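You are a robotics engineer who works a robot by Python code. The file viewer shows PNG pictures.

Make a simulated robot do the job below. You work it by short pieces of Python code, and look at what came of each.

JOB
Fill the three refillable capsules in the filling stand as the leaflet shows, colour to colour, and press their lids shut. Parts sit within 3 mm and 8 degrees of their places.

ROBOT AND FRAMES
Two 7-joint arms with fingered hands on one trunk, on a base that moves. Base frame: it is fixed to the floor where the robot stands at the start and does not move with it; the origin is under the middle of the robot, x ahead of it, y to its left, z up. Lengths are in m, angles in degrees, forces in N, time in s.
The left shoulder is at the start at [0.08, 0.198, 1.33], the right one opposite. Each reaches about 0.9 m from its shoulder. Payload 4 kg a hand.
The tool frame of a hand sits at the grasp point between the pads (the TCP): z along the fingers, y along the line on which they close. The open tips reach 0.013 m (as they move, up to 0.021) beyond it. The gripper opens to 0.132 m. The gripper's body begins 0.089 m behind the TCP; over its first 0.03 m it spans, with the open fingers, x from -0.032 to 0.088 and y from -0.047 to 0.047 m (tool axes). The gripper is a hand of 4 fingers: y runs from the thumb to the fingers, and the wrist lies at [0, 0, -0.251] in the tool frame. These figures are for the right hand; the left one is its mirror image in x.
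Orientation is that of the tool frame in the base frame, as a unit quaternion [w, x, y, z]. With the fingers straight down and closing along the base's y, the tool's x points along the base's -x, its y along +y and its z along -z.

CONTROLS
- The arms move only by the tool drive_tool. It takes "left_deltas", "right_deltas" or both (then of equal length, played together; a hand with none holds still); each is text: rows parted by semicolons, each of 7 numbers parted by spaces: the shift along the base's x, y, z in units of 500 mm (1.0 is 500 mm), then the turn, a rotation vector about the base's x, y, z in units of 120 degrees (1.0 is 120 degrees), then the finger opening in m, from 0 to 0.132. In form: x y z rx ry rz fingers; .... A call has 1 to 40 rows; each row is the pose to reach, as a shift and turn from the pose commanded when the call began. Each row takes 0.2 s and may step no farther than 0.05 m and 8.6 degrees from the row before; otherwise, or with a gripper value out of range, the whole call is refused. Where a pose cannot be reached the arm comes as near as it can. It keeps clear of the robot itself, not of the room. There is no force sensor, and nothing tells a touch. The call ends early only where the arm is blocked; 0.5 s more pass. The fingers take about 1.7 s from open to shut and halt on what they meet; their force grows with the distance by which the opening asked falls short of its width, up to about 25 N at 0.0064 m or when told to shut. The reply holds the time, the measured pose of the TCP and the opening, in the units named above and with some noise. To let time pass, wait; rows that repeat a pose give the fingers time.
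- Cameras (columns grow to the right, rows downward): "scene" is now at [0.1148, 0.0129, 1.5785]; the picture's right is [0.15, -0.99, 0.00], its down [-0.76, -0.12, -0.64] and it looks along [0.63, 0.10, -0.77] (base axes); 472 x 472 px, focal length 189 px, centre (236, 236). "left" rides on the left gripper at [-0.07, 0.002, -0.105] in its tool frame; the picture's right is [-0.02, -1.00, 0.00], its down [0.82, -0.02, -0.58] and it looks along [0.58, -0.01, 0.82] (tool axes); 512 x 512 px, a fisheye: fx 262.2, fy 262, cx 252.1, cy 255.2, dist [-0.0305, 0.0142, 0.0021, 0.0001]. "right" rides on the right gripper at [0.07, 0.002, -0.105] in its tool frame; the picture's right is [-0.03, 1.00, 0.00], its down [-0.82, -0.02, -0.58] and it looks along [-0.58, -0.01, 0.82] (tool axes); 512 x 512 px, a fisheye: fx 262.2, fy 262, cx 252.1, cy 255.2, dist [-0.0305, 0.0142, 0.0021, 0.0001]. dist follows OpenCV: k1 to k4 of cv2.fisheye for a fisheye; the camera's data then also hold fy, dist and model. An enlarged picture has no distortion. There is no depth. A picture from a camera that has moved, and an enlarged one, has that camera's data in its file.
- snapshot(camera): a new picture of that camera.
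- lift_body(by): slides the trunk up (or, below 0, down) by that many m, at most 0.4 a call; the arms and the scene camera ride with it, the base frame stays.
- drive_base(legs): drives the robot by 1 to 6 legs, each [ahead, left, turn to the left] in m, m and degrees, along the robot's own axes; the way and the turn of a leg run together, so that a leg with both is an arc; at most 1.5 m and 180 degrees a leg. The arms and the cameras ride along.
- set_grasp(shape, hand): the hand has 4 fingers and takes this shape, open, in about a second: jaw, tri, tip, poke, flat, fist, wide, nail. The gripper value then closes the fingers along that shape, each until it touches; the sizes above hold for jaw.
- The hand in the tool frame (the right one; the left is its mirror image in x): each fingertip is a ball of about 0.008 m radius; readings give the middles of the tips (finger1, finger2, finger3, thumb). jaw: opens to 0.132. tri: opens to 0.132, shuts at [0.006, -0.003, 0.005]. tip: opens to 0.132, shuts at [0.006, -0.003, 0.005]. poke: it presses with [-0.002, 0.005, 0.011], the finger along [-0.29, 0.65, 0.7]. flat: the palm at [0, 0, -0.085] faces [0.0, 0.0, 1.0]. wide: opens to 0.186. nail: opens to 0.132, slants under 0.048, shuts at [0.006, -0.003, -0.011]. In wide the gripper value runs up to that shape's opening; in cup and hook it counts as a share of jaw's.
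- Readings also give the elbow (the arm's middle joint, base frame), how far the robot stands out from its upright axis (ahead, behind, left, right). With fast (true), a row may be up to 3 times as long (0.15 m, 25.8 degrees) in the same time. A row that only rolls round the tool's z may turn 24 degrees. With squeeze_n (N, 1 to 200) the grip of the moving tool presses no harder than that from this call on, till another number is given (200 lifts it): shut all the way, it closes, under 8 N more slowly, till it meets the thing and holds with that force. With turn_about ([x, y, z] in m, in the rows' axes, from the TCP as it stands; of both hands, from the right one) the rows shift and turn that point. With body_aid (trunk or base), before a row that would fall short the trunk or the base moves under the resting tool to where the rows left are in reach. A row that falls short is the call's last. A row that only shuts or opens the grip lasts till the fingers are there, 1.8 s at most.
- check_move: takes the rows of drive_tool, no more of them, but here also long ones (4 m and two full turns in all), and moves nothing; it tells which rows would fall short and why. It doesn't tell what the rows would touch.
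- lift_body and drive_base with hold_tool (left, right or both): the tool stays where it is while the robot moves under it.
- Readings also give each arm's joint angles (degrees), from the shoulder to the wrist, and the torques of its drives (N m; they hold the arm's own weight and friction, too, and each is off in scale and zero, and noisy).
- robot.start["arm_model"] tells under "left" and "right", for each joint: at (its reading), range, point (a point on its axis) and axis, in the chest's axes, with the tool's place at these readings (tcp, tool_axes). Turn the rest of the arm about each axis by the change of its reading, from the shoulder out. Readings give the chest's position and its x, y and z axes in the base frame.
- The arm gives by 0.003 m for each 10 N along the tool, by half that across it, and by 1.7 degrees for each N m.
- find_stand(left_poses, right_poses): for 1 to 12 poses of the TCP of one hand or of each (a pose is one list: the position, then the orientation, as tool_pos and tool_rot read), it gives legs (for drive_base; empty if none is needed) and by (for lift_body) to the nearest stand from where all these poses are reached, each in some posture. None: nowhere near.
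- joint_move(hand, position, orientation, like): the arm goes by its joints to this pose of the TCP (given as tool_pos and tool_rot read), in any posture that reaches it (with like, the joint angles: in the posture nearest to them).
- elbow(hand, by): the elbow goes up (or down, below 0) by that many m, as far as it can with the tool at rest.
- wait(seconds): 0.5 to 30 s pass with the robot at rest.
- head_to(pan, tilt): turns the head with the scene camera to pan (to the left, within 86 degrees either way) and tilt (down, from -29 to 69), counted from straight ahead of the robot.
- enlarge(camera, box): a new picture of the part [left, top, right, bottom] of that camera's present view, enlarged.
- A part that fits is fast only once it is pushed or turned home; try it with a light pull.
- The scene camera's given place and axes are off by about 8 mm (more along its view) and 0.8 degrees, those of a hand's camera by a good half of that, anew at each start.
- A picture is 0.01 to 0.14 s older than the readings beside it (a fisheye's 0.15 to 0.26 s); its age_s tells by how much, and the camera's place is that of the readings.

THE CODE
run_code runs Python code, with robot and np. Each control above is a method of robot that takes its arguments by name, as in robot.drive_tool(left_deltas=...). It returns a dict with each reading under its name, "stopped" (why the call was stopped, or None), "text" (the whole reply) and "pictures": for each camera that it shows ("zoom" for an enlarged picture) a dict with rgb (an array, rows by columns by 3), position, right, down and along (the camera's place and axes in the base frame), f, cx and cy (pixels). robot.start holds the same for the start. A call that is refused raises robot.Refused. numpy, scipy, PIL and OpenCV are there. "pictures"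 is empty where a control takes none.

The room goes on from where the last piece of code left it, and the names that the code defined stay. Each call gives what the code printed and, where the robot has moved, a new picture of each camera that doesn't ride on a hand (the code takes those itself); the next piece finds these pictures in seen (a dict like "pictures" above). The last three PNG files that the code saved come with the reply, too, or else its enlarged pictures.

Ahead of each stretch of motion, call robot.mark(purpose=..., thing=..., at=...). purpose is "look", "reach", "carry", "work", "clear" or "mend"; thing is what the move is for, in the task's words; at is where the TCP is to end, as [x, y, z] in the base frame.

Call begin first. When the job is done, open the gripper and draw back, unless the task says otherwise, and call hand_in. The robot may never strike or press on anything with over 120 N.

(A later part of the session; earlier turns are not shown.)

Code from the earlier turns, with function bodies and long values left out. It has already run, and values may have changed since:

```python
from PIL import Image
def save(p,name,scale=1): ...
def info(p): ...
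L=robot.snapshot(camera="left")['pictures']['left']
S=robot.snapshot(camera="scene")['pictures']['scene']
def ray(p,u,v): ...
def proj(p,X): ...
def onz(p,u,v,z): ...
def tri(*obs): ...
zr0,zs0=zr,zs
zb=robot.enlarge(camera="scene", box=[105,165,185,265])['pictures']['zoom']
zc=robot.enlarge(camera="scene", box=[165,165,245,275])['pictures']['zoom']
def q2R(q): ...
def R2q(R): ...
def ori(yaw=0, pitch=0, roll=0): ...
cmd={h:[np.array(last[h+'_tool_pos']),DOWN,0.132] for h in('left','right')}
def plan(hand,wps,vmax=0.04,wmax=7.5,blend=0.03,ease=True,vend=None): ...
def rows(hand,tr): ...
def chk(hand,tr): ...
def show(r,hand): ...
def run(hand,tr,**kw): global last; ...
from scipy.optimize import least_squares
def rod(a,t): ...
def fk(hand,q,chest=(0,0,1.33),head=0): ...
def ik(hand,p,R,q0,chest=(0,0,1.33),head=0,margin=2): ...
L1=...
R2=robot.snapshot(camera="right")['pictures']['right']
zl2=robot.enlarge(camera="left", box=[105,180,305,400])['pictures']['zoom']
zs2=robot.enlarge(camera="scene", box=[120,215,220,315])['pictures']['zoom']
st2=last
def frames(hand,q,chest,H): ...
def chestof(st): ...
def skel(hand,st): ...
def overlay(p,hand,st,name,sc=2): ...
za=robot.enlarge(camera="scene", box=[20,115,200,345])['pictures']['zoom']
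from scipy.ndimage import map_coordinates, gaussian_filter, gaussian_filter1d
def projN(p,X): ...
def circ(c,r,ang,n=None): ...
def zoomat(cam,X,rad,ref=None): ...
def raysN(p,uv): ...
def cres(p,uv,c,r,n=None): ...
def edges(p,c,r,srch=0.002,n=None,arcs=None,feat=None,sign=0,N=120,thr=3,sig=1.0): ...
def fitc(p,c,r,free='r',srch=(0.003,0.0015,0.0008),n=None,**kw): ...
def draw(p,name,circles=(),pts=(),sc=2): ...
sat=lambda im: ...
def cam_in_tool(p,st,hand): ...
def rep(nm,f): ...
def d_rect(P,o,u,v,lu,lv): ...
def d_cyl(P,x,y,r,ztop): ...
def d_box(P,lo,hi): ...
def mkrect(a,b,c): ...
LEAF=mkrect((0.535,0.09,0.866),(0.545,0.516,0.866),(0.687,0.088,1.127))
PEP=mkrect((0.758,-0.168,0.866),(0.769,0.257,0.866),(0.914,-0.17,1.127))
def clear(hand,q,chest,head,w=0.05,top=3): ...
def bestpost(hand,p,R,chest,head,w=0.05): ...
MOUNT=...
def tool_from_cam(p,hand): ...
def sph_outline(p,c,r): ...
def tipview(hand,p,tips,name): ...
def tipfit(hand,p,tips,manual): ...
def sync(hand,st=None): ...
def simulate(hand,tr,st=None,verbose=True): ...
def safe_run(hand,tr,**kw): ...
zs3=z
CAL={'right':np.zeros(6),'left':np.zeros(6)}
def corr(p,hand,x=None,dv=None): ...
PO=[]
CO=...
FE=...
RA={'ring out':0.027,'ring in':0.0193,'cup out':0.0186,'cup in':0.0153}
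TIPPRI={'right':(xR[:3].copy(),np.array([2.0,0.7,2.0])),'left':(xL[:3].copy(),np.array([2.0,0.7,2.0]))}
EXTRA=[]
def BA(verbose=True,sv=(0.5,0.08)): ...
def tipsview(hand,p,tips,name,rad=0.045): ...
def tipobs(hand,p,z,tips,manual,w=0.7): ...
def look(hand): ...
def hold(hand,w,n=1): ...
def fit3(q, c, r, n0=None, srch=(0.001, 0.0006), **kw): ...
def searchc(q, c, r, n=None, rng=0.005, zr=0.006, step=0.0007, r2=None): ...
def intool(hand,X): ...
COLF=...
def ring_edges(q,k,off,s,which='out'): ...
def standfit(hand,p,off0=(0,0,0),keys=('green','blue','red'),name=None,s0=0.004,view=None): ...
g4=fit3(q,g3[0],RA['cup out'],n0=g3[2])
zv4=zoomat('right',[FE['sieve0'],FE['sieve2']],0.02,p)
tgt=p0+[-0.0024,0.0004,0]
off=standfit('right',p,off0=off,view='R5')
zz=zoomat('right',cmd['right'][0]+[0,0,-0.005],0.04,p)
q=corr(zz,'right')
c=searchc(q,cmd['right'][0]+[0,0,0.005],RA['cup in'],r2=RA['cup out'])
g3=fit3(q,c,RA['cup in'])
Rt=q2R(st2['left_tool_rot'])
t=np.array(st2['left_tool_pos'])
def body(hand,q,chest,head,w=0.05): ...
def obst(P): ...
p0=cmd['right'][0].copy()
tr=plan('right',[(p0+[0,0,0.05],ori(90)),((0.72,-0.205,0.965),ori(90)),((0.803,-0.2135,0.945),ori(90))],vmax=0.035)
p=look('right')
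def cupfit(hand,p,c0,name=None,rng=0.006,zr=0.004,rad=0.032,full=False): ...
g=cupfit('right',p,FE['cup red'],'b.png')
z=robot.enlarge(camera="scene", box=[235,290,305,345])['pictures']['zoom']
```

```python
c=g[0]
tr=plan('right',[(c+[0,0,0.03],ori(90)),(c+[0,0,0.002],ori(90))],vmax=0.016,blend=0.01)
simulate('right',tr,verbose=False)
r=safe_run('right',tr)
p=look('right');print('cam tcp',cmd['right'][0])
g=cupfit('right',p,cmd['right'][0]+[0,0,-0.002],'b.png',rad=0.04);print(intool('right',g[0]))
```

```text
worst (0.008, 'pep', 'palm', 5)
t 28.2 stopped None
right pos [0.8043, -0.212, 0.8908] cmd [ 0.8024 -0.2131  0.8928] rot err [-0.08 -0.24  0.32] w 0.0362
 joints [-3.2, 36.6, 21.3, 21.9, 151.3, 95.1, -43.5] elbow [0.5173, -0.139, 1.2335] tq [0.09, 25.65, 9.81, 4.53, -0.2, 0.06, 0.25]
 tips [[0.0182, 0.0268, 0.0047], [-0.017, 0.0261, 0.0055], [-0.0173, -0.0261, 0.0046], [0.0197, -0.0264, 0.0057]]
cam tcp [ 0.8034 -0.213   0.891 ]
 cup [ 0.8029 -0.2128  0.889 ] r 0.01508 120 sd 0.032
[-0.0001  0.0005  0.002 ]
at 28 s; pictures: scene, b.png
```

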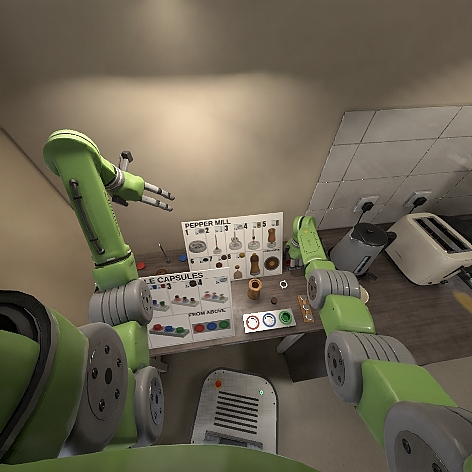

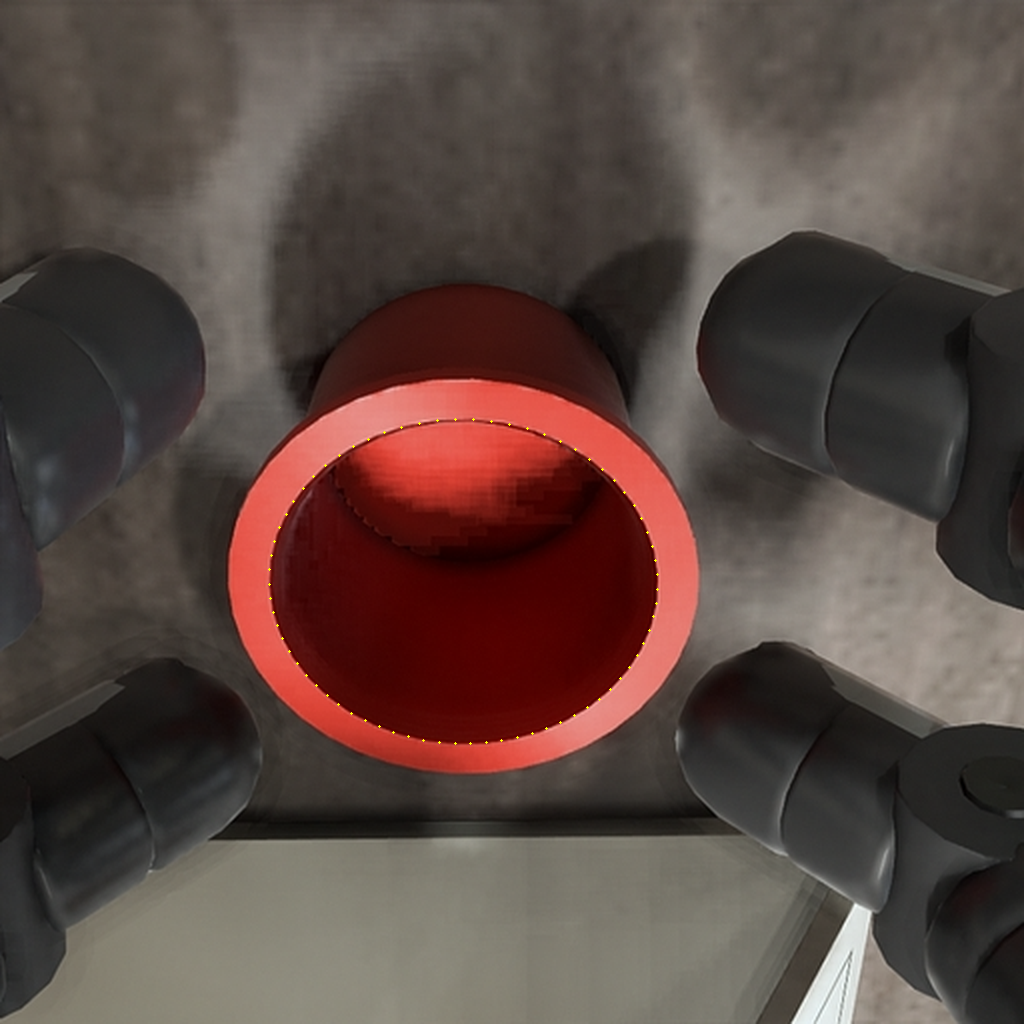

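```python
p0=cmd['right'][0]+[-0.0003,0,-0.001]
r=run('right',[(p0,ori(90),0.028),(p0,ori(90),0.0135)],squeeze_n=8)
if r['right_width']>0.0125:
    pass
robot.mark(purpose="carry",thing="red capsule cup",at=[0.563,0.022,0.90])
tr=plan('right',[(p0+[-0.004,-0.002,0.05],ori(90)),((0.72,-0.205,0.965),ori(90)),((0.575,-0.11,0.965),ori(90)),((0.560,-0.02,0.955),ori(90)),((0.563,0.021,0.932),ori(90))],vmax=0.035)
simulate('right',tr,verbose=False)
p=look('right');g=cupfit('right',p,cmd['right'][0]+[0,0,0.001],'b.png',rad=0.04,full=True);print(intool('right',g[0]))
if np.linalg.norm(intool('right',g[0])[:2])<0.003:
    r=safe_run('right',tr)
    p=look('right');print('cam tcp',cmd['right'][0]);save(p,'a.png',2)
    off=standfit('right',p,off0=(-0.003,-0.001,0),keys=('red',),name='c.png',view='R6')
    g=cupfit('right',p,cmd['right'][0]+[0,0,0.003],'b.png',full=True);print(intool('right',g[0]))
    print('bottom',g[0]-0.027*g[2],'target',FE['ring red']+off)
```

```text
t 30.5 stopped None
right pos [0.804, -0.2116, 0.8893] cmd [ 0.8031 -0.213   0.89  ] rot err [-0.08 -0.24  0.32] w 0.0144
 joints [-3.2, 36.5, 21.2, 22.0, 151.4, 95.0, -43.4] elbow [0.5173, -0.139, 1.2335] tq [-0.23, 26.27, 9.63, 4.32, -0.22, -0.02, 0.3]
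 tips [[0.0176, 0.0104, 0.0038], [-0.0181, 0.0117, 0.0038], [-0.0176, -0.0122, 0.003], [0.0177, -0.0133, 0.0039]]
worst (0.011, 'pep', 'palm', 0)
  fit3 [ 0.8036 -0.211   0.8961] tilt [-2.03  1.27] 118 / 120 sd 0.045
[-0.0002 -0.0005 -0.0059]
t 34.0 stopped None
right pos [0.5642, 0.0205, 0.932] cmd [0.563 0.021 0.932] rot err [ 0.    0.32 -0.16] w 0.0129
 joints [-34.8, -38.9, 67.8, 70.0, 137.2, 123.3, -25.4] elbow [0.2705, -0.0701, 1.1736] tq [0.41, 6.43, 8.33, 4.77, -0.18, -0.08, 0.25]
 tips [[0.0177, 0.0112, 0.004], [-0.0181, 0.0117, 0.0038], [-0.0188, -0.0119, 0.0042], [0.0192, -0.0128, 0.0046]]
cam tcp [0.5632 0.0202 0.9342]
 stand off [-0.0022  0.0008  0.001 ] [('red', 'out', 44), ('red', 'in', 40)] inl 1.0 sd 0.025
  fit3 [0.5636 0.02   0.9403] tilt [-2.11  1.37] 117 / 119 sd 0.081
[ 0.0002 -0.0004 -0.0061]
bottom [0.5646 0.0194 0.9133] target [0.5636 0.023  0.8888]
at 34 s; pictures: scene, a.png, c.png, b.png
```

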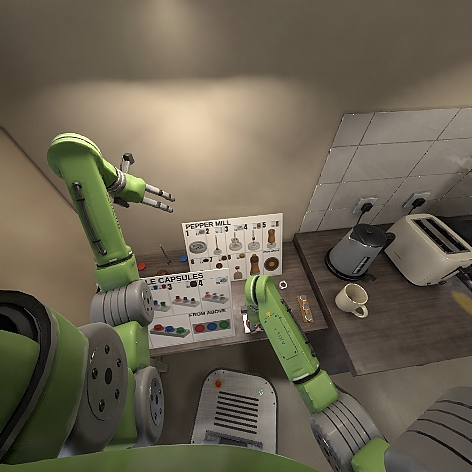

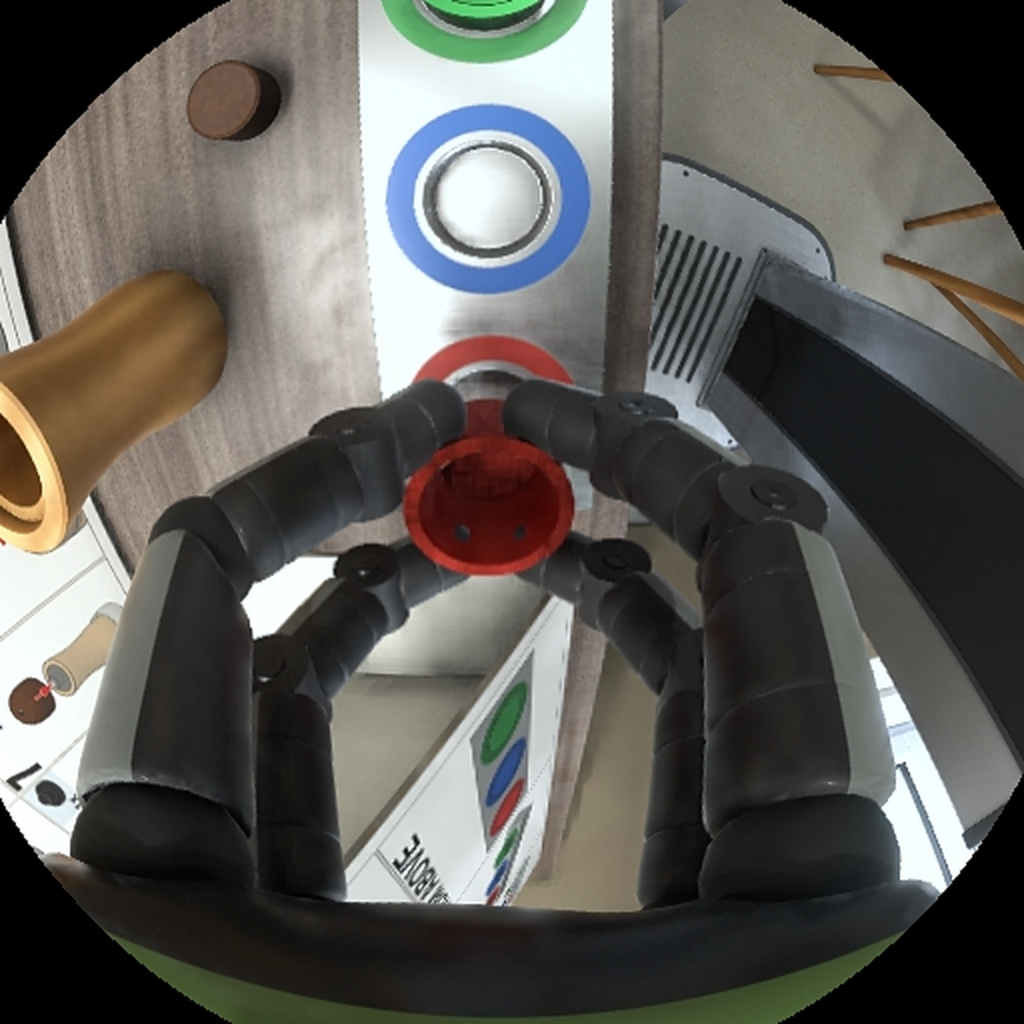

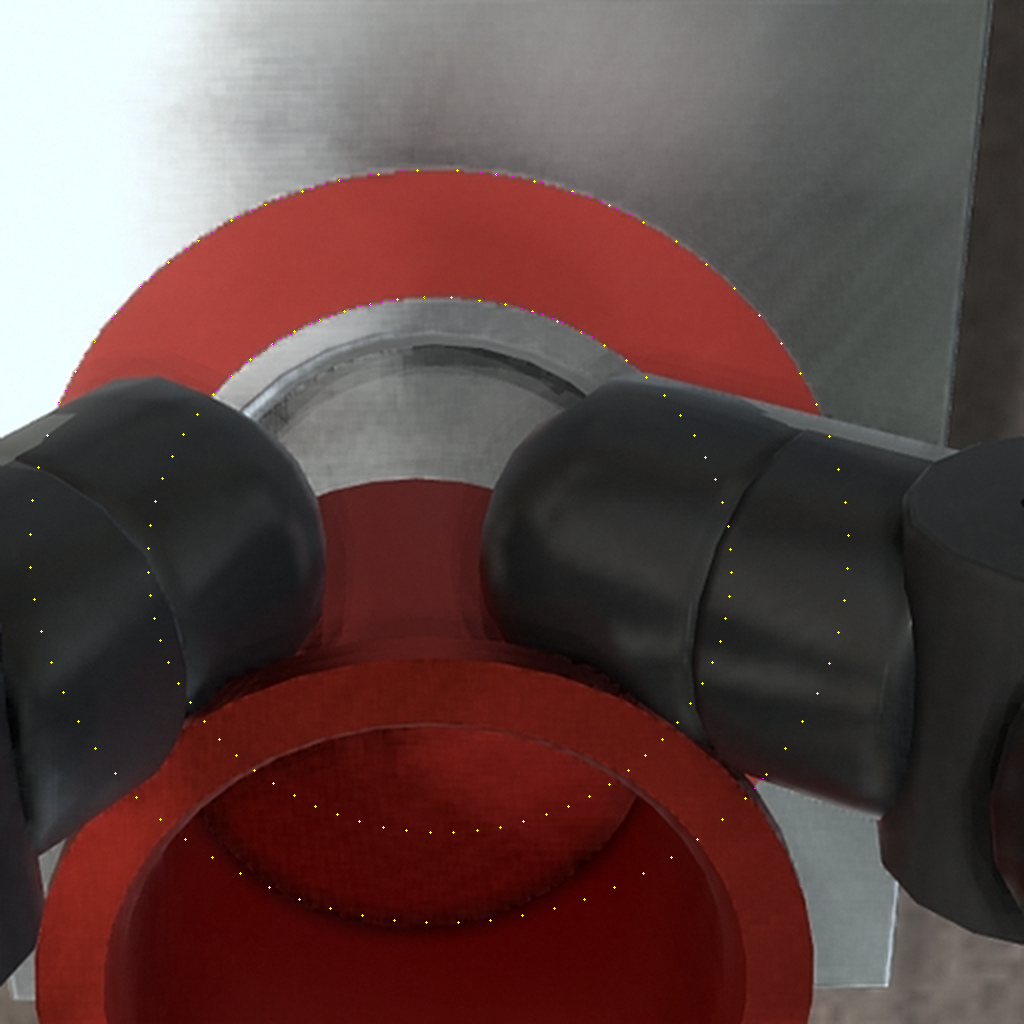

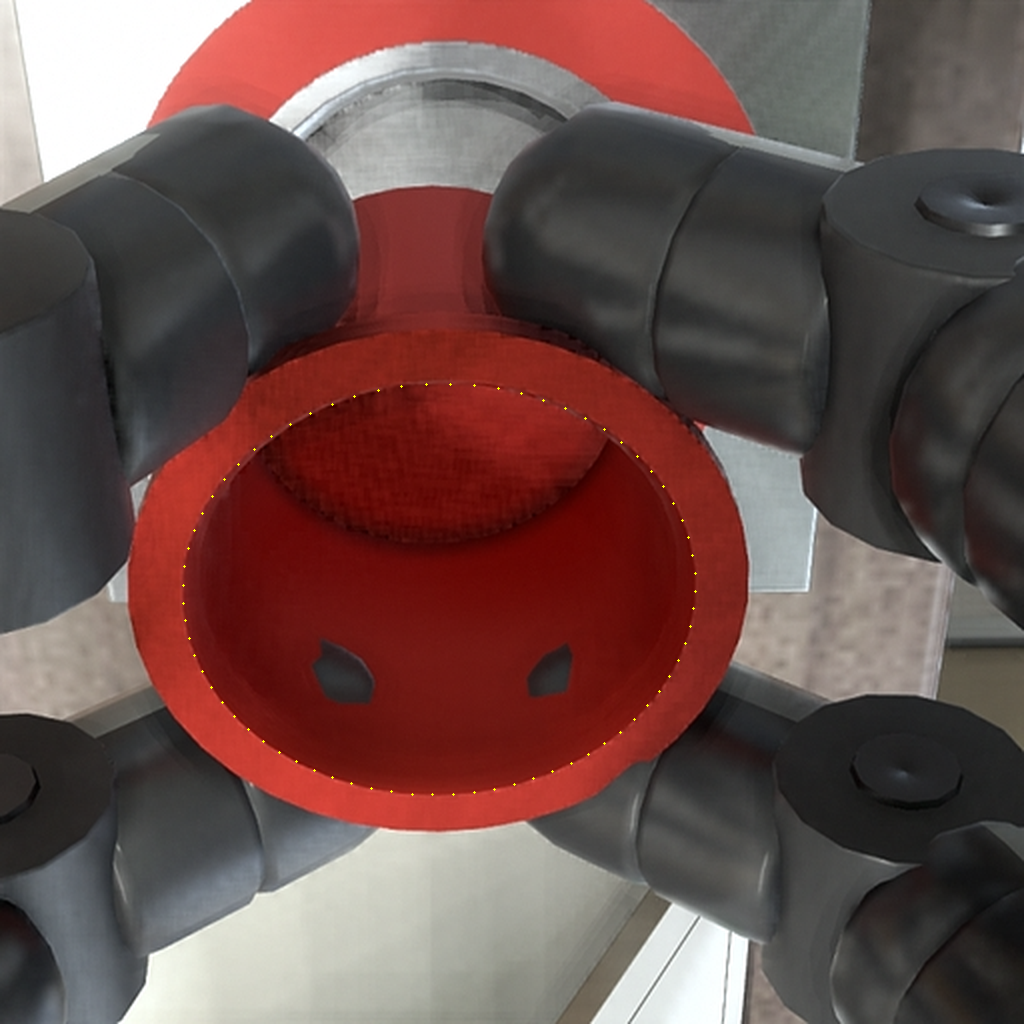

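```python
CO[:]=[o for o in CO if o[1]!='R6']
off=standfit('right',p,off0=off,keys=('red','blue'),view='R6')
zp6=zoomat('right',[0.638,-0.088,0.875],0.022,p)
T=FE['ring red']+off;b=g[0]-0.023*g[2];print(T,b)
p0=cmd['right'][0].copy();tg=p0[:2]+(T-b)[:2]
tr=plan('right',[(np.r_[tg,T[2]+0.027],ori(90)),(np.r_[tg,T[2]+0.0137],ori(90))],vmax=0.009,blend=0.005)
r=safe_run('right',tr)
p=look('right');print('cam tcp',cmd['right'][0])
off=standfit('right',p,off0=off,keys=('blue','red'),view='R7')
g=cupfit('right',p,cmd['right'][0]+[0,0,0.005],'b.png',full=True,rad=0.04);print(intool('right',g[0]))
print('bottom',g[0]-0.027*g[2],'target',FE['ring red']+off)
```

```text
stand off [-0.002   0.001   0.0004] [('red', 'out', 35), ('red', 'in', 35), ('blue', 'out', 145), ('blue', 'in', 180)] inl 1.0 sd 0.042
[0.5637 0.0231 0.8882] [0.5644 0.0195 0.9173]
t 36.4 stopped None
right pos [0.562, 0.0236, 0.899] cmd [0.5625 0.0239 0.9019] rot err [ 0.32 -0.16  0.16] w 0.0119
 joints [-35.3, -36.3, 61.8, 69.4, 141.4, 116.3, -21.4] elbow [0.2687, -0.0713, 1.1617] tq [0.21, 6.26, 7.09, 3.75, -0.24, -0.09, 0.26]
 tips [[0.0184, 0.0119, 0.0054], [-0.0181, 0.0125, 0.0051], [-0.0173, -0.0138, 0.005], [0.0182, -0.0133, 0.0048]]
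cam tcp [0.5607 0.0232 0.9024]
 stand off [-0.0036 -0.      0.0004] [('blue', 'out', 137), ('blue', 'in', 180), ('red', 'out', 34), ('red', 'in', 6)] inl 1.0 sd 0.053
  fit3 [0.5607 0.0233 0.9085] tilt [-3.88  2.29] 106 / 112 sd 0.067
[-0.0001  0.     -0.0061]
bottom [0.5625 0.0222 0.8816] target [0.5622 0.0221 0.8882]
at 36 s; pictures: scene, b.png
```

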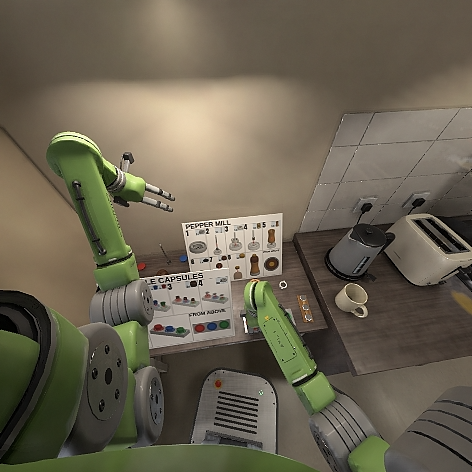

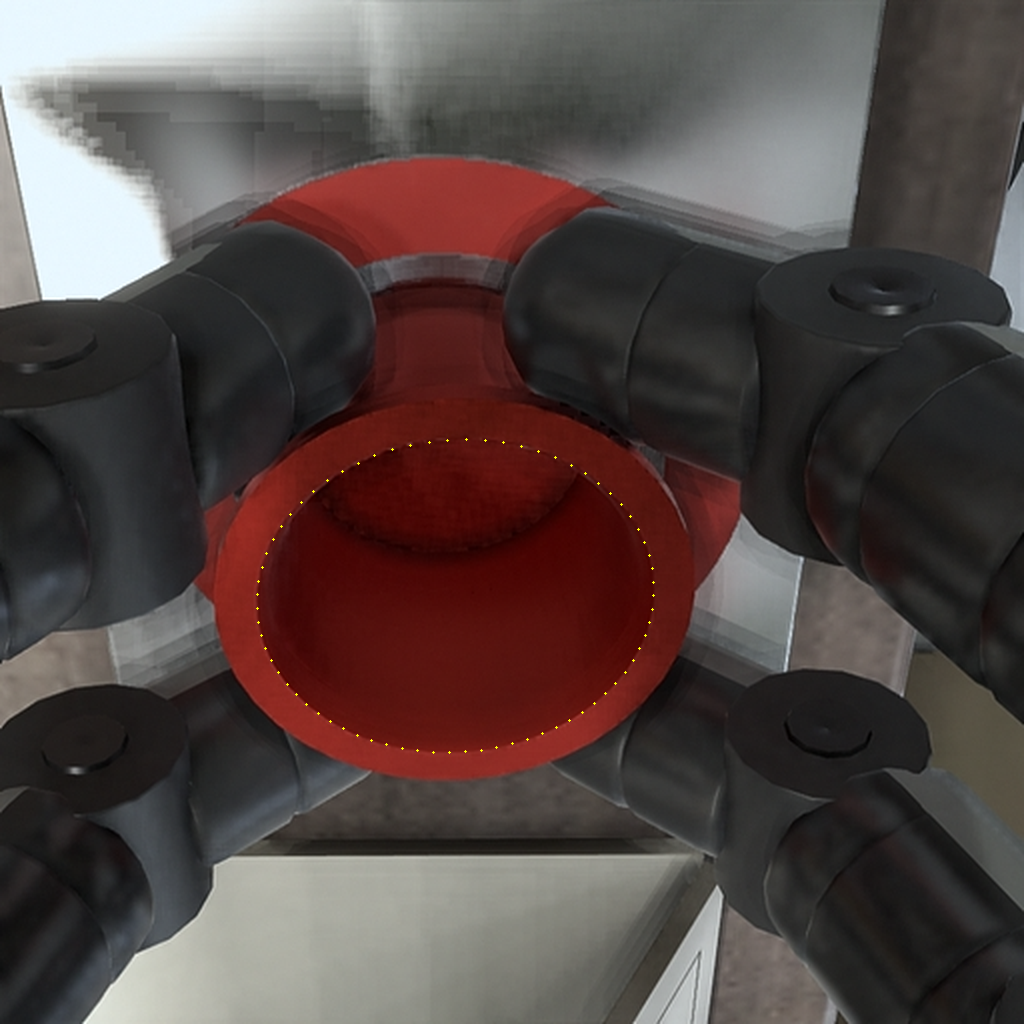

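```python
PEP=mkrect((0.757,-0.163,0.864),(0.769,0.258,0.864),(0.913,-0.166,1.125))
def planar(rw,zw,J4):
    # returns J2,J3 and the points J3,J4,J5 (r,z) for wrist at (rw,zw) from the shoulder
    l2,l3,l4=0.1679,0.1717,0.3073;b=np.radians(J4-18.8)
    ex=l3+l4*np.cos(b);ey=l4*np.sin(b);le=np.hypot(ex,ey);ph=np.arctan2(ey,ex);D=np.hypot(rw,zw)
    cc=(D*D-l2*l2-le*le)/(2*l2*le)
    if abs(cc)>1: return None
    g=np.arccos(cc);a2=np.arctan2(zw,rw)-np.arctan2(le*np.sin(g),l2+le*np.cos(g));a3=a2+g-ph
    J2=np.degrees(a2)+89.9;J3=np.degrees(a3-a2)-12.1
    if not(-64<J2<122 and -24<J3<93): return None
    P3=l2*np.array([np.cos(a2),np.sin(a2)]);P4=P3+l3*np.array([np.cos(a3),np.sin(a3)]);a=a3+np.radians(J4-32.3);P5=P4+0.104*np.array([np.cos(a),np.sin(a)])
    return J2,J3,P3,P4,P5,a3+np.radians(J4-12.1)
def armclear(sh,Wr,tz,J4s=(4,12,20,30,45,60,80)):
    d=Wr-sh;rw=np.hypot(d[0],d[1]);u=np.r_[d[:2]/rw,0];best=None
    for J4 in J4s:
        s=planar(rw,d[2],J4)
        if s is None: continue
        fd=u*np.cos(s[5])+np.array([0,0,np.sin(s[5])])
        if np.degrees(np.arccos(fd@tz))>116: continue
        P3,P4,P5=[sh+u*v[0]+[0,0,v[1]] for v in s[2:5]]
        P=np.vstack([np.linspace(P3,P4,3),np.linspace(P4,P5,3),np.linspace(P5,Wr,14),Wr]);r=np.r_[[0.06]*3,[0.056]*3,[0.045]*14,0.054]
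        c=min((d_rect(P,*LEAF)-r).min()-0.002,(d_rect(P,*PEP)-r).min()-0.002,(0.655-P[:,1]-r).min(),(0.985-P[:,0]-r).min())
        if best is None or c>best[0]: best=(c,J4,s[0],s[1])
    return best
TG={'blue cup':(0.799,0.317,0.89),'puckA':(0.795,0.483,0.88),'puckB':(0.9265,0.584,0.88),'blue lid':(0.9295,0.305,0.874),'red lid':(0.916,0.508,0.874),'green lid':(0.726,0.567,0.874)}
import matplotlib;matplotlib.use('Agg');import matplotlib.pyplot as plt
xs=np.arange(0.1,0.56,0.01);ys=np.arange(-0.1,0.56,0.01)
fig,ax=plt.subplots(2,3,figsize=(15,12))
for a,(k,t) in zip(ax.ravel(),TG.items()):
    Wr=np.array(t)+[0,0,0.251];M=np.full((len(xs),len(ys)),np.nan)
    for i,x in enumerate(xs):
        for j,y in enumerate(ys):
            b=armclear(np.array([x,y,1.426]),Wr,np.array([0,0,-1.]),J4s=(4,20,45))
            if b: M[i,j]=b[0]*1000
    im=a.imshow(M,origin='lower',extent=[ys[0],ys[-1],xs[0],xs[-1]],vmin=-30,vmax=30,cmap='RdYlGn');a.invert_xaxis();a.set_title(k+' max %.0f'%np.nanmax(M));a.plot([0.306,-0.071],[0.386,0.266],'k+');a.grid()
plt.colorbar(im);plt.tight_layout();plt.savefig('a.png',dpi=70)
```

```text
Traceback (most recent call last):
  File "code39", line 27, in <module>
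    import matplotlib;matplotlib.use('Agg');import matplotlib.pyplot as plt
    ^^^^^^^^^^^^^^^^^
ModuleNotFoundError: No module named 'matplotlib'
at 36 s; pictures: none, as the robot has not moved
```

```python
def cmap(t,tz=(0,0,-1.),zs=1.426,xs=np.arange(0.52,0.09,-0.03),ys=np.arange(0.56,-0.11,-0.04)):
    tz=np.array(tz,float);Wr=np.array(t)-0.251*tz
    print('      '+' '.join('%4.0f'%(y*100) for y in ys))
    for x in xs:
        row=[]
        for y in ys:
            b=armclear(np.array([x,y,zs]),Wr,tz,J4s=(4,20,45));row.append('%4.0f'%(b[0]*1000) if b else '   .')
        print('%.2f  '%x+' '.join(row))
for k,t in TG.items():
    print(k);cmap(t)
```

```text
-8   -7   -6   -4   -1    5    .    .    .
0.28     8    1   -2   -5   -6   -7   -7   -7   -6   -4   -2    1    7    .    .    .    .
0.25     .    .    6    1   -1   -2   -3   -2   -1    1    6    .    .    .    .    .    .
0.22     .    .    .    .    .   -0   -3   -1    .    .    .    .    .    .    .    .    .
0.19     .    .    .    .    .    .    .    .    .    .    .    .    .    .    .    .    .
0.16     .    .    .    .    .    .    .    .    .    .    .    .    .    .    .    .    .
0.13     .    .    .    .    .    .    .    .    .    .    .    .    .    .    .    .    .
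0.10     .    .    .    .    .    .    .    .    .    .    .    .    .    .    .    .    .
puckA
        56   52   48   44   40   36   32   28   24   20   16   12    8    4   -0   -4   -8
0.52   -27  -26    .  -26  -26  -29  -31  -34  -17   -6   -6   -4   -1    3   15    .    .
0.49   -32  -31  -31  -31  -31  -33  -36  -20   -9   -9   -8   -6   -2    5   22    .    .
0.46   -36  -36  -35  -35  -35  -20  -22  -12  -12  -11  -10   -7   -2    7    .    .    .
0.43   -24  -24  -24  -24  -24  -24  -14  -14  -14  -13  -10   -7    0    2    .    .    .
0.40   -17  -17  -17  -17  -17  -17  -16  -15  -15  -13  -10   -4    6    .    .    .    .
0.37   -18  -18  -18  -18  -18  -18  -17  -16  -14  -12   -8    0    .    .    .    .    .
0.34   -19  -19  -19  -19  -19  -18  -17  -15  -13   -9   -3    .    .    .    .    .    .
0.31   -18  -19  -19  -18  -18  -17  -15  -13   -9   -3    .    .    .    .    .    .    .
0.28   -16  -17  -17  -16  -16  -14  -12   -8   -0    .    .    .    .    .    .    .    .
0.25   -11  -12  -13  -12  -11   -8   -3    .    .    .    .    .    .    .    .    .    .
0.22     .    .  -12    .    .    .    .    .    .    .    .    .    .    .    .    .    .
0.19     .    .    .    .    .    .    .    .    .    .    .    .    .    .    .    .    .
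0.16     .    .    .    .    .    .    .    .    .    .    .    .    .    .    .    .    .
0.13     .    .    .    .    .    .    .    .    .    .    .    .    .    .    .    .    .
0.10     .    .    .    .    .    .    .    .    .    .    .    .    .    .    .    .    .
puckB
        56   52   48   44   40   36   32   28   24   20   16   12    8    4   -0   -4   -8
0.52     4    4    4    4    4    4    4    4    4    4    .    .    .    .    .    .    .
0.49     4    4    4    4    4    4    4    4    4    .    .    .    .    .    .    .    .
0.46     4    4    4    4    4    4    4    4    .    .    .    .    .    .    .    .    .
0.43     4    4    4    4    4    4    4    .    .    .    .    .    .    .    .    .    .
0.40     4    4    4    4    4    4    .    .    .    .    .    .    .    .    .    .    .
0.37     4    4    4    4    .    .    .    .    .    .    .    .    .    .    .    .    .
0.34     .    .    .    .    .    .    .    .    .    .    .    .    .    .    .    .    .
0.31     .    .    .    .    .    .    .    .    .    .    .    .    .    .    .    .    .
0.28     .    .    .    .    .    .    .    .    .    .    .    .    .    .    .    .    .
0.25     .    .    .    .    .    .    .    .    .    .    .    .    .    .    .    .    .
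0.22     .    .    .    .    .    .    .    .    .    .    .    .    .    .    .    .    .
0.19     .    .    .    .    .    .    .    .    .    .    .    .    .    .    .    .    .
0.16     .    .    .    .    .    .    .    .    .    .    .    .    .    .    .    .    .
0.13     .    .    .    .    .    .    .    .    .    .    .    .    .    .    .    .    .
0.10     .    .    .    .    .    .    .    .    .    .    .    .    .    .    .    .    .
blue lid
        56   52   48   44   40   36   32   28   24   20   16   12    8    4   -0   -4   -8
0.52    -4   -4   -4   -4   -4   -4   -4   -4   -4   -4   -4   -4   -4   -6   -7   -9   -9
0.49    -4   -4   -4   -4   -4   -4   -4   -4   -4   -4   -4   -4   -4   -5   -6   -7    .
0.46    -4   -4   -4   -4   -4   -4   -4   -4   -4   -4   -4   -4   -4   -4   -5    .    .
0.43    -4   -4   -4   -4   -4   -4   -4   -4   -4   -4   -4   -4   -4   -4    .    .    .
0.40     .   -4   -4   -4   -4   -4   -4   -4   -4   -4   -4   -4    .    .    .    .    .
0.37     .    .    .    .   -4   -4   -4   -4   -4   -4    .    .    .    .    .    .    .
0.34     .    .    .    .    .    .    .    .    .    .    .    .    .    .    .    .    .
0.31     .    .    .    .    .    .    .    .    .    .    .    .    .    .    .    .    .
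0.28     .    .    .    .    .    .    .    .    .    .    .    .    .    .    .    .    .
0.25     .    .    .    .    .    .    .    .    .    .    .    .    .    .    .    .    .
0.22     .    .    .    .    .    .    .    .    .    .    .    .    .    .    .    .    .
0.19     .    .    .    .    .    .    .    .    .    .    .    .    .    .    .    .    .
0.16     .    .    .    .    .    .    .    .    .    .    .    .    .    .    .    .    .
0.13     .    .    .    .    .    .    .    .    .    .    .    .    .    .    .    .    .
0.10     .    .    .    .    .    .    .    .    .    .    .    .    .    .    .    .    .
red lid
        56   52   48   44   40   36   32   28   24   20   16   12    8    4   -0   -4   -8
0.52     5    1    1    1    2    4    7   12   15   15   15   15    .    .    .    .    .
0.49     1   -2   -2   -2   -0    2    6   11   15   15   15    .    .    .    .    .    .
0.46    -0   -4   -3   -3   -1    2    6   12   15   15    .    .    .    .    .    .    .
0.43     1   -2   -2   -1    1    5   10   15   15    .    .    .    .    .    .    .    .
0.40     5    2    2    4    7   11   15   15    .    .    .    .    .    .    .    .    .
0.37    15   12   12   15   15   15    .    .    .    .    .    .    .    .    .    .    .
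0.34     .    .    .    .    .    .    .    .    .    .    .    .    .    .    .    .    .
0.31     .    .    .    .    .    .    .    .    .    .    .    .    .    .    .    .    .
0.28     .    .    .    .    .    .    .    .    .    .    .    .    .    .    .    .    .
0.25     .    .    .    .    .    .    .    .    .    .    .    .    .    .    .    .    .
0.22     .    .    .    .    .    .    .    .    .    .    .    .    .    .    .    .    .
0.19     .    .    .    .    .    .    .    .    .    .    .    .    .    .    .    .    .
0.16     .    .    .    .    .    .    .    .    .    .    .    .    .    .    .    .    .
0.13     .    .    .    .    .    .    .    .    .    .    .    .    .    .    .    .    .
0.10     .    .    .    .    .    .    .    .    .    .    .    .    .    .    .    .    .
green lid
        56   52   48   44   40   36   32   28   24   20   16   12    8    4   -0   -4   -8
0.52     .    .    .    .    .  -27  -33  -32  -30  -32  -33  -32  -29  -22    .    .    .
0.49     .    .    .    .  -18  -24  -30  -30  -29  -32  -32  -32  -29    .    .    .    .
0.46     .    .   -4  -10  -16  -22  -23  -25  -28  -30  -31  -30  -26    .    .    .    .
0.43     6    3   -3   -9  -14  -17  -19  -23  -26  -28  -29  -28  -29    .    .    .    .
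0.40     6    3   -2   -7  -11  -13  -17  -21  -24  -26  -27  -25    .    .    .    .    .
0.37     6    4    0   -5   -8  -12  -16  -19  -22  -24  -24  -25    .    .    .    .    .
0.34     6    4    1   -3   -7  -11  -14  -17  -19  -21  -20    .    .    .    .    .    .
0.31     6    5    2   -2   -6   -9  -13  -15  -17  -18    .    .    .    .    .    .    .
0.28     6    5    2   -1   -5   -8  -11  -13  -15    .    .    .    .    .    .    .    .
0.25     6    5    2   -0   -4   -7   -9  -11    .    .    .    .    .    .    .    .    .
0.22     6    5    3    1   -2   -5   -7    .    .    .    .    .    .    .    .    .    .
0.19     6    6    3    1   -1    .    .    .    .    .    .    .    .    .    .    .    .
0.16     6    6    .    .    .    .    .    .    .    .    .    .    .    .    .    .    .
0.13     .    .    .    .    .    .    .    .    .    .    .    .    .    .    .    .    .
0.10     .    .    .    .    .    .    .    .    .    .    .    .    .    .    .    .    .
at 36 s; pictures: none, as the robot has not moved
```

```python
pl=robot.snapshot(camera='left')['pictures']['left'];L3=pl
def grid(ps,name,n=2):
    W=ps[0]['rgb'].shape[1];im=Image.new('RGB',(W*n,W*((len(ps)+n-1)//n)))
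    for i,z in enumerate(ps): im.paste(Image.fromarray(np.asarray(z['rgb']).astype(np.uint8)),((i%n)*W,(i//n)*W))
    im.save(name)
ZL=[zoomat('left',x,rad,pl) for x,rad in [((0.92,0.255,1.12),0.03),((0.913,-0.166,1.12),0.04),((0.69,0.40,1.12),0.1),((0.59,-0.21,0.88),0.08)]]
grid(ZL,'a.png')
ps=robot.snapshot(camera='scene')['pictures']['scene'];S3=ps
ZS=[zoomat('scene',x,rad,ps) for x,rad in [((0.92,0.255,1.12),0.05),((0.913,-0.166,1.12),0.05),((0.69,0.09,1.12),0.05),((0.59,-0.21,0.88),0.08)]]
grid(ZS,'b.png')
zl3=robot.enlarge(camera="left", box=[90,180,290,400])['pictures']['zoom'];save(zl3,'c.png',2)
```

```text
at 36 s; pictures: a.png, b.png, c.png
```

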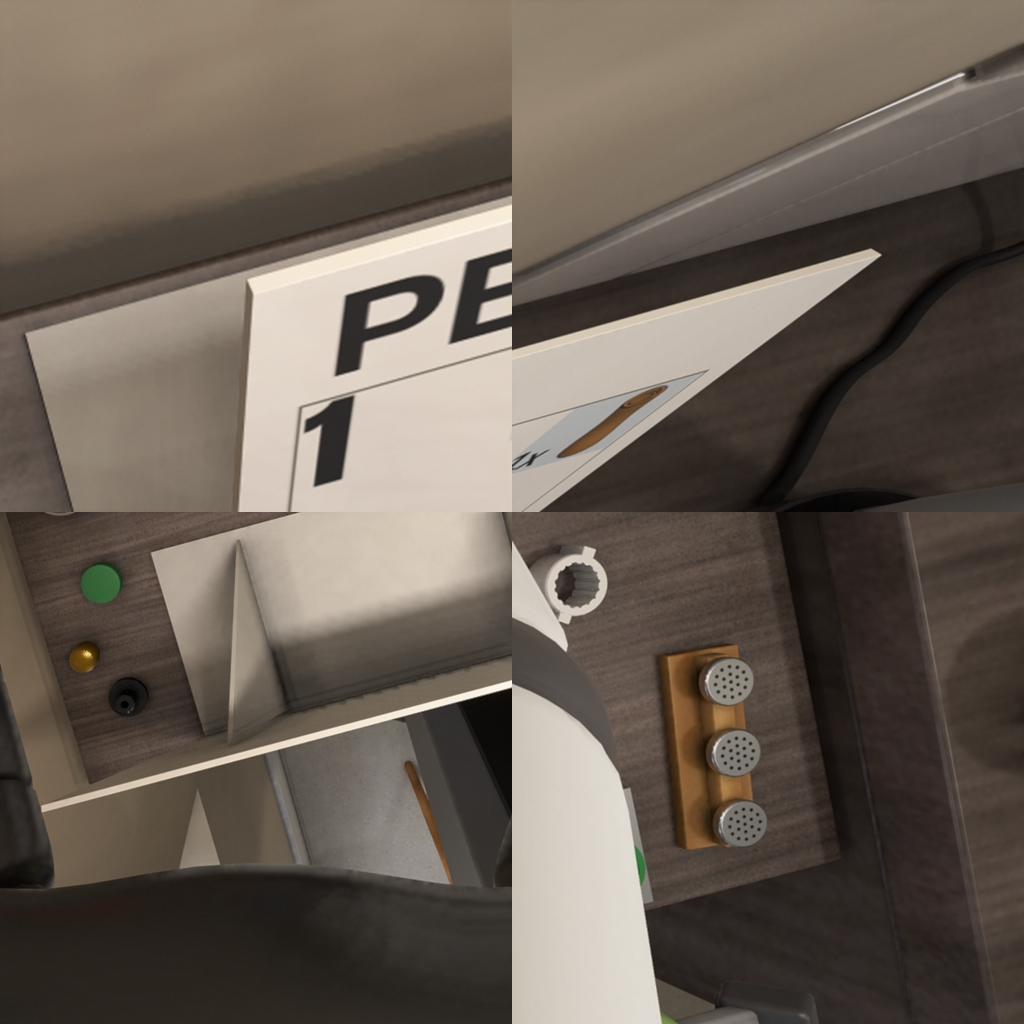

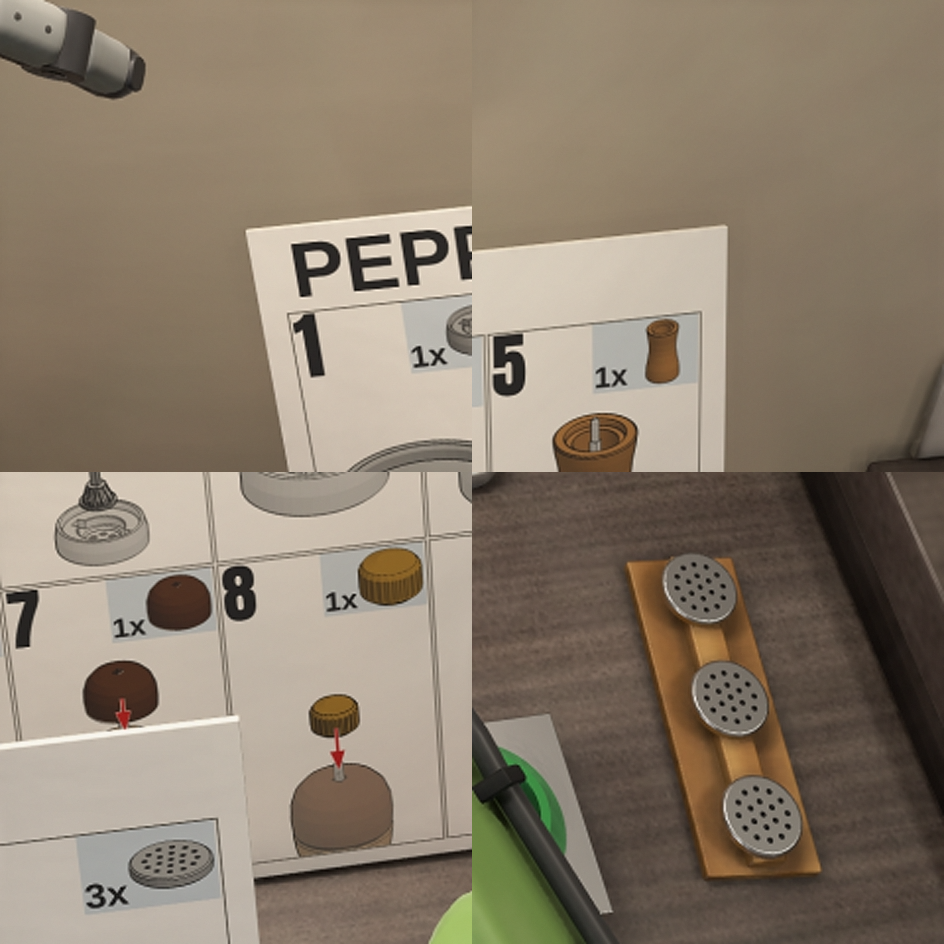

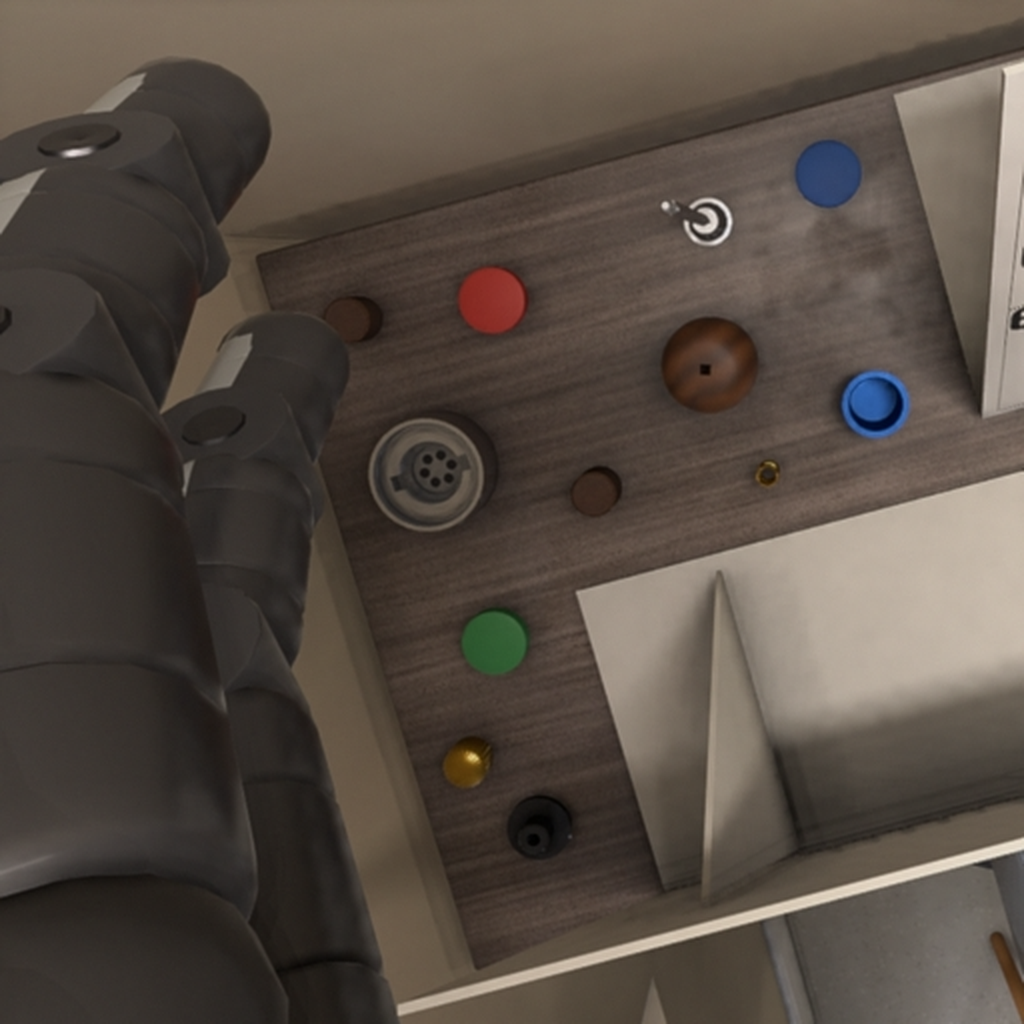

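```python
_raysN=raysN
def raysN(p,uv):
    if p.get('model')=='fisheye': return np.array([ray(p,u,v)[1] for u,v in uv])
    return _raysN(p,uv)
MOUNT['scene']=(np.zeros(3),np.eye(3));CAL['scene']=np.zeros(6)
def BA(verbose=True,sv=(0.8,0.12),nfev=12):
    views=sorted({(o[0],o[1]) for o in CO+PO});used={o[2] for o in CO+PO};fk_=[k for k in FE if k in used];rk=[k for k in RA if k in {o[3] for o in CO}];cams=['right','left','scene']
    x0=np.r_[np.concatenate([CAL[c] for c in cams]),np.zeros(6*len(views)),np.ravel([FE[k] for k in fk_])*1000,[RA[k]*1000 for k in rk]]
    def un(x):
        cal={c:x[6*i:6*i+6] for i,c in enumerate(cams)};i=18;dv={v:x[i+6*j:i+6*j+6] for j,v in enumerate(views)};i+=6*len(views)
        fe={k:x[i+3*j:i+3*j+3]/1000 for j,k in enumerate(fk_)};i+=3*len(fk_);return cal,dv,fe,{k:x[i+j]/1000 for j,k in enumerate(rk)}
    pre=[]
    for o in CO+PO:
        p=o[-2];uv=np.atleast_2d(o[-1]);uv=uv[::max(len(uv)//12,1)];t,Rt=tool_from_cam(p,o[0])
        pre.append((np.array(p['position']),Rt.as_matrix(),raysN(p,uv),p['f']))
    def pose(h,v,pp,cal,dv):
        o,Rm,d,_=pp;x=cal[h];e=dv[(h,v)];w=Rm@np.radians(x[3:6])+np.radians(e[3:6])
        return o+Rm@x[:3]/1000+e[:3]/1000,d+np.cross(w,d)
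    def f(x):
        cal,dv,fe,ra=un(x);out=[]
        for ob,pp in zip(CO+PO,pre):
            o,d=pose(ob[0],ob[1],pp,cal,dv);c=fe[ob[2]];px=np.linalg.norm(c-o)/pp[3]*1000
            if len(ob)==6:
                X=o+d*((c[2]-o[2])/d[:,2])[:,None];out.append((np.linalg.norm(X-c,axis=1)-ra[ob[3]])*1000/np.hypot(0.1,0.3*px))
            else: out.append(np.cross(d[0],c-o)*1000/np.hypot(0.15,0.7*px))
        for v in views: out.append(dv[v]/np.array([sv[0]]*3+[sv[1]]*3))
        for h in cams:
            if h in TIPPRI: out.append((cal[h][:3]-TIPPRI[h][0])/TIPPRI[h][1])
            k=2 if h=='scene' else 1;out.append(cal[h][3:]/(0.4*k));out.append(cal[h][:3]/(4*k))
        for e in EXTRA: out.append(np.atleast_1d(e(cal,fe,ra)))
        return np.concatenate(out)
    s=least_squares(f,x0,max_nfev=nfev,loss='soft_l1',f_scale=2);cal,dv,fe,ra=un(s.x)
    sd=np.sqrt(np.diag(np.linalg.pinv(s.jac.T@s.jac)))
    CAL.update(cal);FE.update(fe);RA.update(ra)
    if verbose:
        print('rms',np.std(s.fun))
        for i,c in enumerate(cams): print(c,cal[c],'sd',sd[6*i:6*i+6].round(2))
        [print(k,v.round(2)) for k,v in dv.items()];i=18+6*len(views);[print(k,fe[k],sd[i+3*j:i+3*j+3].round(1)) for j,k in enumerate(fk_)];print({k:round(float(v),5) for k,v in ra.items()})
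    return dv
def addp(k,X,*obs):
    if k not in FE: FE[k]=np.array(X,float)
    for h,v,p,uv in obs: PO.append((h,v,k,p,np.array(uv,float)))
addp('pepTL',(0.92,0.255,1.12),('left','L3',ZL[0],(252,294)),('scene','S3',ZS[0],(247,231)),('scene','S2',zs2,(291,36.5)),('scene','S0',S,(211,161)))
addp('pepTR',(0.913,-0.166,1.12),('left','L3',ZL[1],(369,255)),('scene','S3',ZS[1],(255,228)),('scene','S0',S,(304.5,168)))
addp('leafTR',(0.685,0.089,1.125),('scene','S3',ZS[2],(238,251)),('scene','S0',zc,(381.5,131.5)),('left','L1',L1,(499.5,128)))
addp('leafTL',(0.70,0.52,1.12),('scene','S0',zb,(192.5,92)),('left','L1',L1,(93,78.3)))
addp('leafBR',(0.534,0.092,0.865),('scene','S0',zc,(355,431)),('left','L0',L,(407.5,141)),('right','R2',R2,(399,101.5)))
for k,a,b in [('sieve2',(215,169),(227,116)),('sieve1',(223,240),(258,225)),('sieve0',(229,311),(290,343))]: addp(k,None,('left','L3',ZL[3],a),('scene','S3',ZS[3],b))
addp('lid blue',(0.93,0.305,0.87),('left','L3',zl3,(414,86.7)),('scene','S2',zs2,(299,202)),('left','L1',L1,(286.5,53)),('left','L2',zl2,(378.5,84)))
addp('lid red',(0.916,0.509,0.87),('left','L3',zl3,(245.7,150)),('scene','S2',zs2,(98.5,239.5)),('left','L2',zl2,(203.5,149.5)))
addp('shaft',(0.923,0.379,1.01),('left','L3',zl3,(334,103)),('scene','S2',zs2,(185.5,133.5)),('left','L1',L1,(250.5,3.5)),('scene','S0',zb,(453,68.5)),('left','L2',zl2,(294,101.5)))
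addp('dome',(0.844,0.40,0.89),('left','L3',zl3,(352.5,184.7)),('scene','S2',zs2,(192,272)),('left','L2',zl2,(314.5,186)))
addp('ring green',None,('left','L1',L1,(471,240.5)));addp('ring blue',None,('left','L1',L1,(452,237.5)))
for v,p_ in [('S0',zs0),('S2b',zs3)]:
    for k in ['green','blue','red']:
        c=searchc(p_,FE['ring '+k]+[0,0,0.003],RA['ring out'],r2=RA['ring in'],rng=0.01,zr=0,step=0.001)
        ff=fitc(p_,c,RA['ring out'],feat=sat,sign=-1,srch=(0.002,0.001));CO.append(('scene',v,'ring '+k,'ring out',p_,ff[2]));print(v,k,ff[0],ff[1],len(ff[2]))
import time;t0=time.time()
dv=BA();print(time.time()-t0)
```

```text
S0 green [ 0.5589 -0.1142  0.8911] 0.0265622967088489 118
S0 blue [ 0.5602 -0.0481  0.8911] 0.026439181060655962 120
S0 red [0.562  0.0179 0.8908] 0.026700199670081422 120
S2b green [ 0.5572 -0.1127  0.8911] 0.026561867526949647 107
S2b blue [ 0.5587 -0.0465  0.8911] 0.02638460728008305 111
S2b red [0.5602 0.0195 0.8908] 0.026597624349636098 114
rms 4.296422446936453
right [-4.9461  3.8918  6.9268  0.1332 -0.2434  0.6151] sd [0.44 0.33 0.75 0.1  0.09 0.14]
left [ 2.5615 -2.7219  3.9902 -0.0066 -0.0269 -0.0013] sd [1.43 0.67 1.52 0.18 0.22 0.16]
scene [-0.0151 -0.0071  0.0113  0.1299 -0.2347  0.056 ] sd [3.42 2.8  1.91 0.2  0.24 0.15]
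('left', 'L0') [ 0. -0.  0. -0. -0.  0.]
('left', 'L1') [ 0.  0.  0. -0. -0.  0.]
('left', 'L2') [ 0.    0.    0.    0.01 -0.01 -0.  ]
('left', 'L3') [ 0.   -0.    0.   -0.01 -0.01  0.  ]
('right', 'R0') [ 0.01  0.03  0.02  0.12 -0.13  0.12]
('right', 'R2') [-0.02  0.04 -0.02  0.25  0.2   0.12]
('right', 'R3') [-0.03  0.02 -0.01  0.05  0.12  0.07]
('right', 'R4') [ 0.1  -0.02  0.03  0.07 -0.24 -0.19]
('right', 'R5') [ 0.08  0.09  0.1   0.41 -0.18 -0.2 ]
('right', 'R6') [ 0.07 -0.11 -0.02 -0.29 -0.16 -0.05]
('right', 'R7') [ 0.08 -0.01 -0.   -0.02 -0.15 -0.03]
('scene', 'S0') [ 0.    0.01 -0.    0.09  0.01  0.05]
('scene', 'S2') [ 0.   -0.    0.   -0.   -0.01 -0.01]
('scene', 'S2b') [ 0.01  0.    0.    0.07 -0.12  0.04]
('scene', 'S3') [ 0.    0.   -0.    0.04 -0.01  0.02]
ring green [ 0.5621 -0.1085  0.8881] [0.4 0.5 0.8]
ring blue [ 0.5638 -0.0433  0.888 ] [0.4 0.5 0.8]
ring red [0.5656 0.0223 0.8878] [0.5 0.5 0.9]
cup green [ 0.7159 -0.223   0.8887] [0.7 0.7 1. ]
cup red [ 0.8015 -0.2125  0.8887] [0.9 0.8 1.1]
sieve0 [ 0.5519 -0.2052  0.8794] [0.6 0.6 1. ]
sieve1 [ 0.5913 -0.2099  0.8794] [0.6 0.6 1. ]
sieve2 [ 0.6304 -0.2144  0.8799] [0.7 0.7 1.2]
pepTL [0.92  0.255 1.12 ] [3.1 1.1 2.8]
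pepTR [ 0.913 -0.166  1.12 ] [3.  2.2 4.5]
leafTR [0.685 0.089 1.125] [1.8 2.2 2.1]
leafTL [0.7  0.52 1.12] [11.9 10.3 11.4]
leafBR [0.534 0.092 0.865] [1.2 2.1 2.8]
lid blue [0.93  0.305 0.87 ] [2.2 1.6 3.4]
lid red [0.916 0.509 0.87 ] [2.6 2.9 6. ]
shaft [0.923 0.379 1.01 ] [2.  1.5 2.5]
dome [0.844 0.4   0.89 ] [2.  1.6 3.3]
{'ring out': 0.02663, 'ring in': 0.019, 'cup out': 0.01829, 'cup in': 0.0151}
6.751649618148804
at 36 s; pictures: none, as the robot has not moved
```

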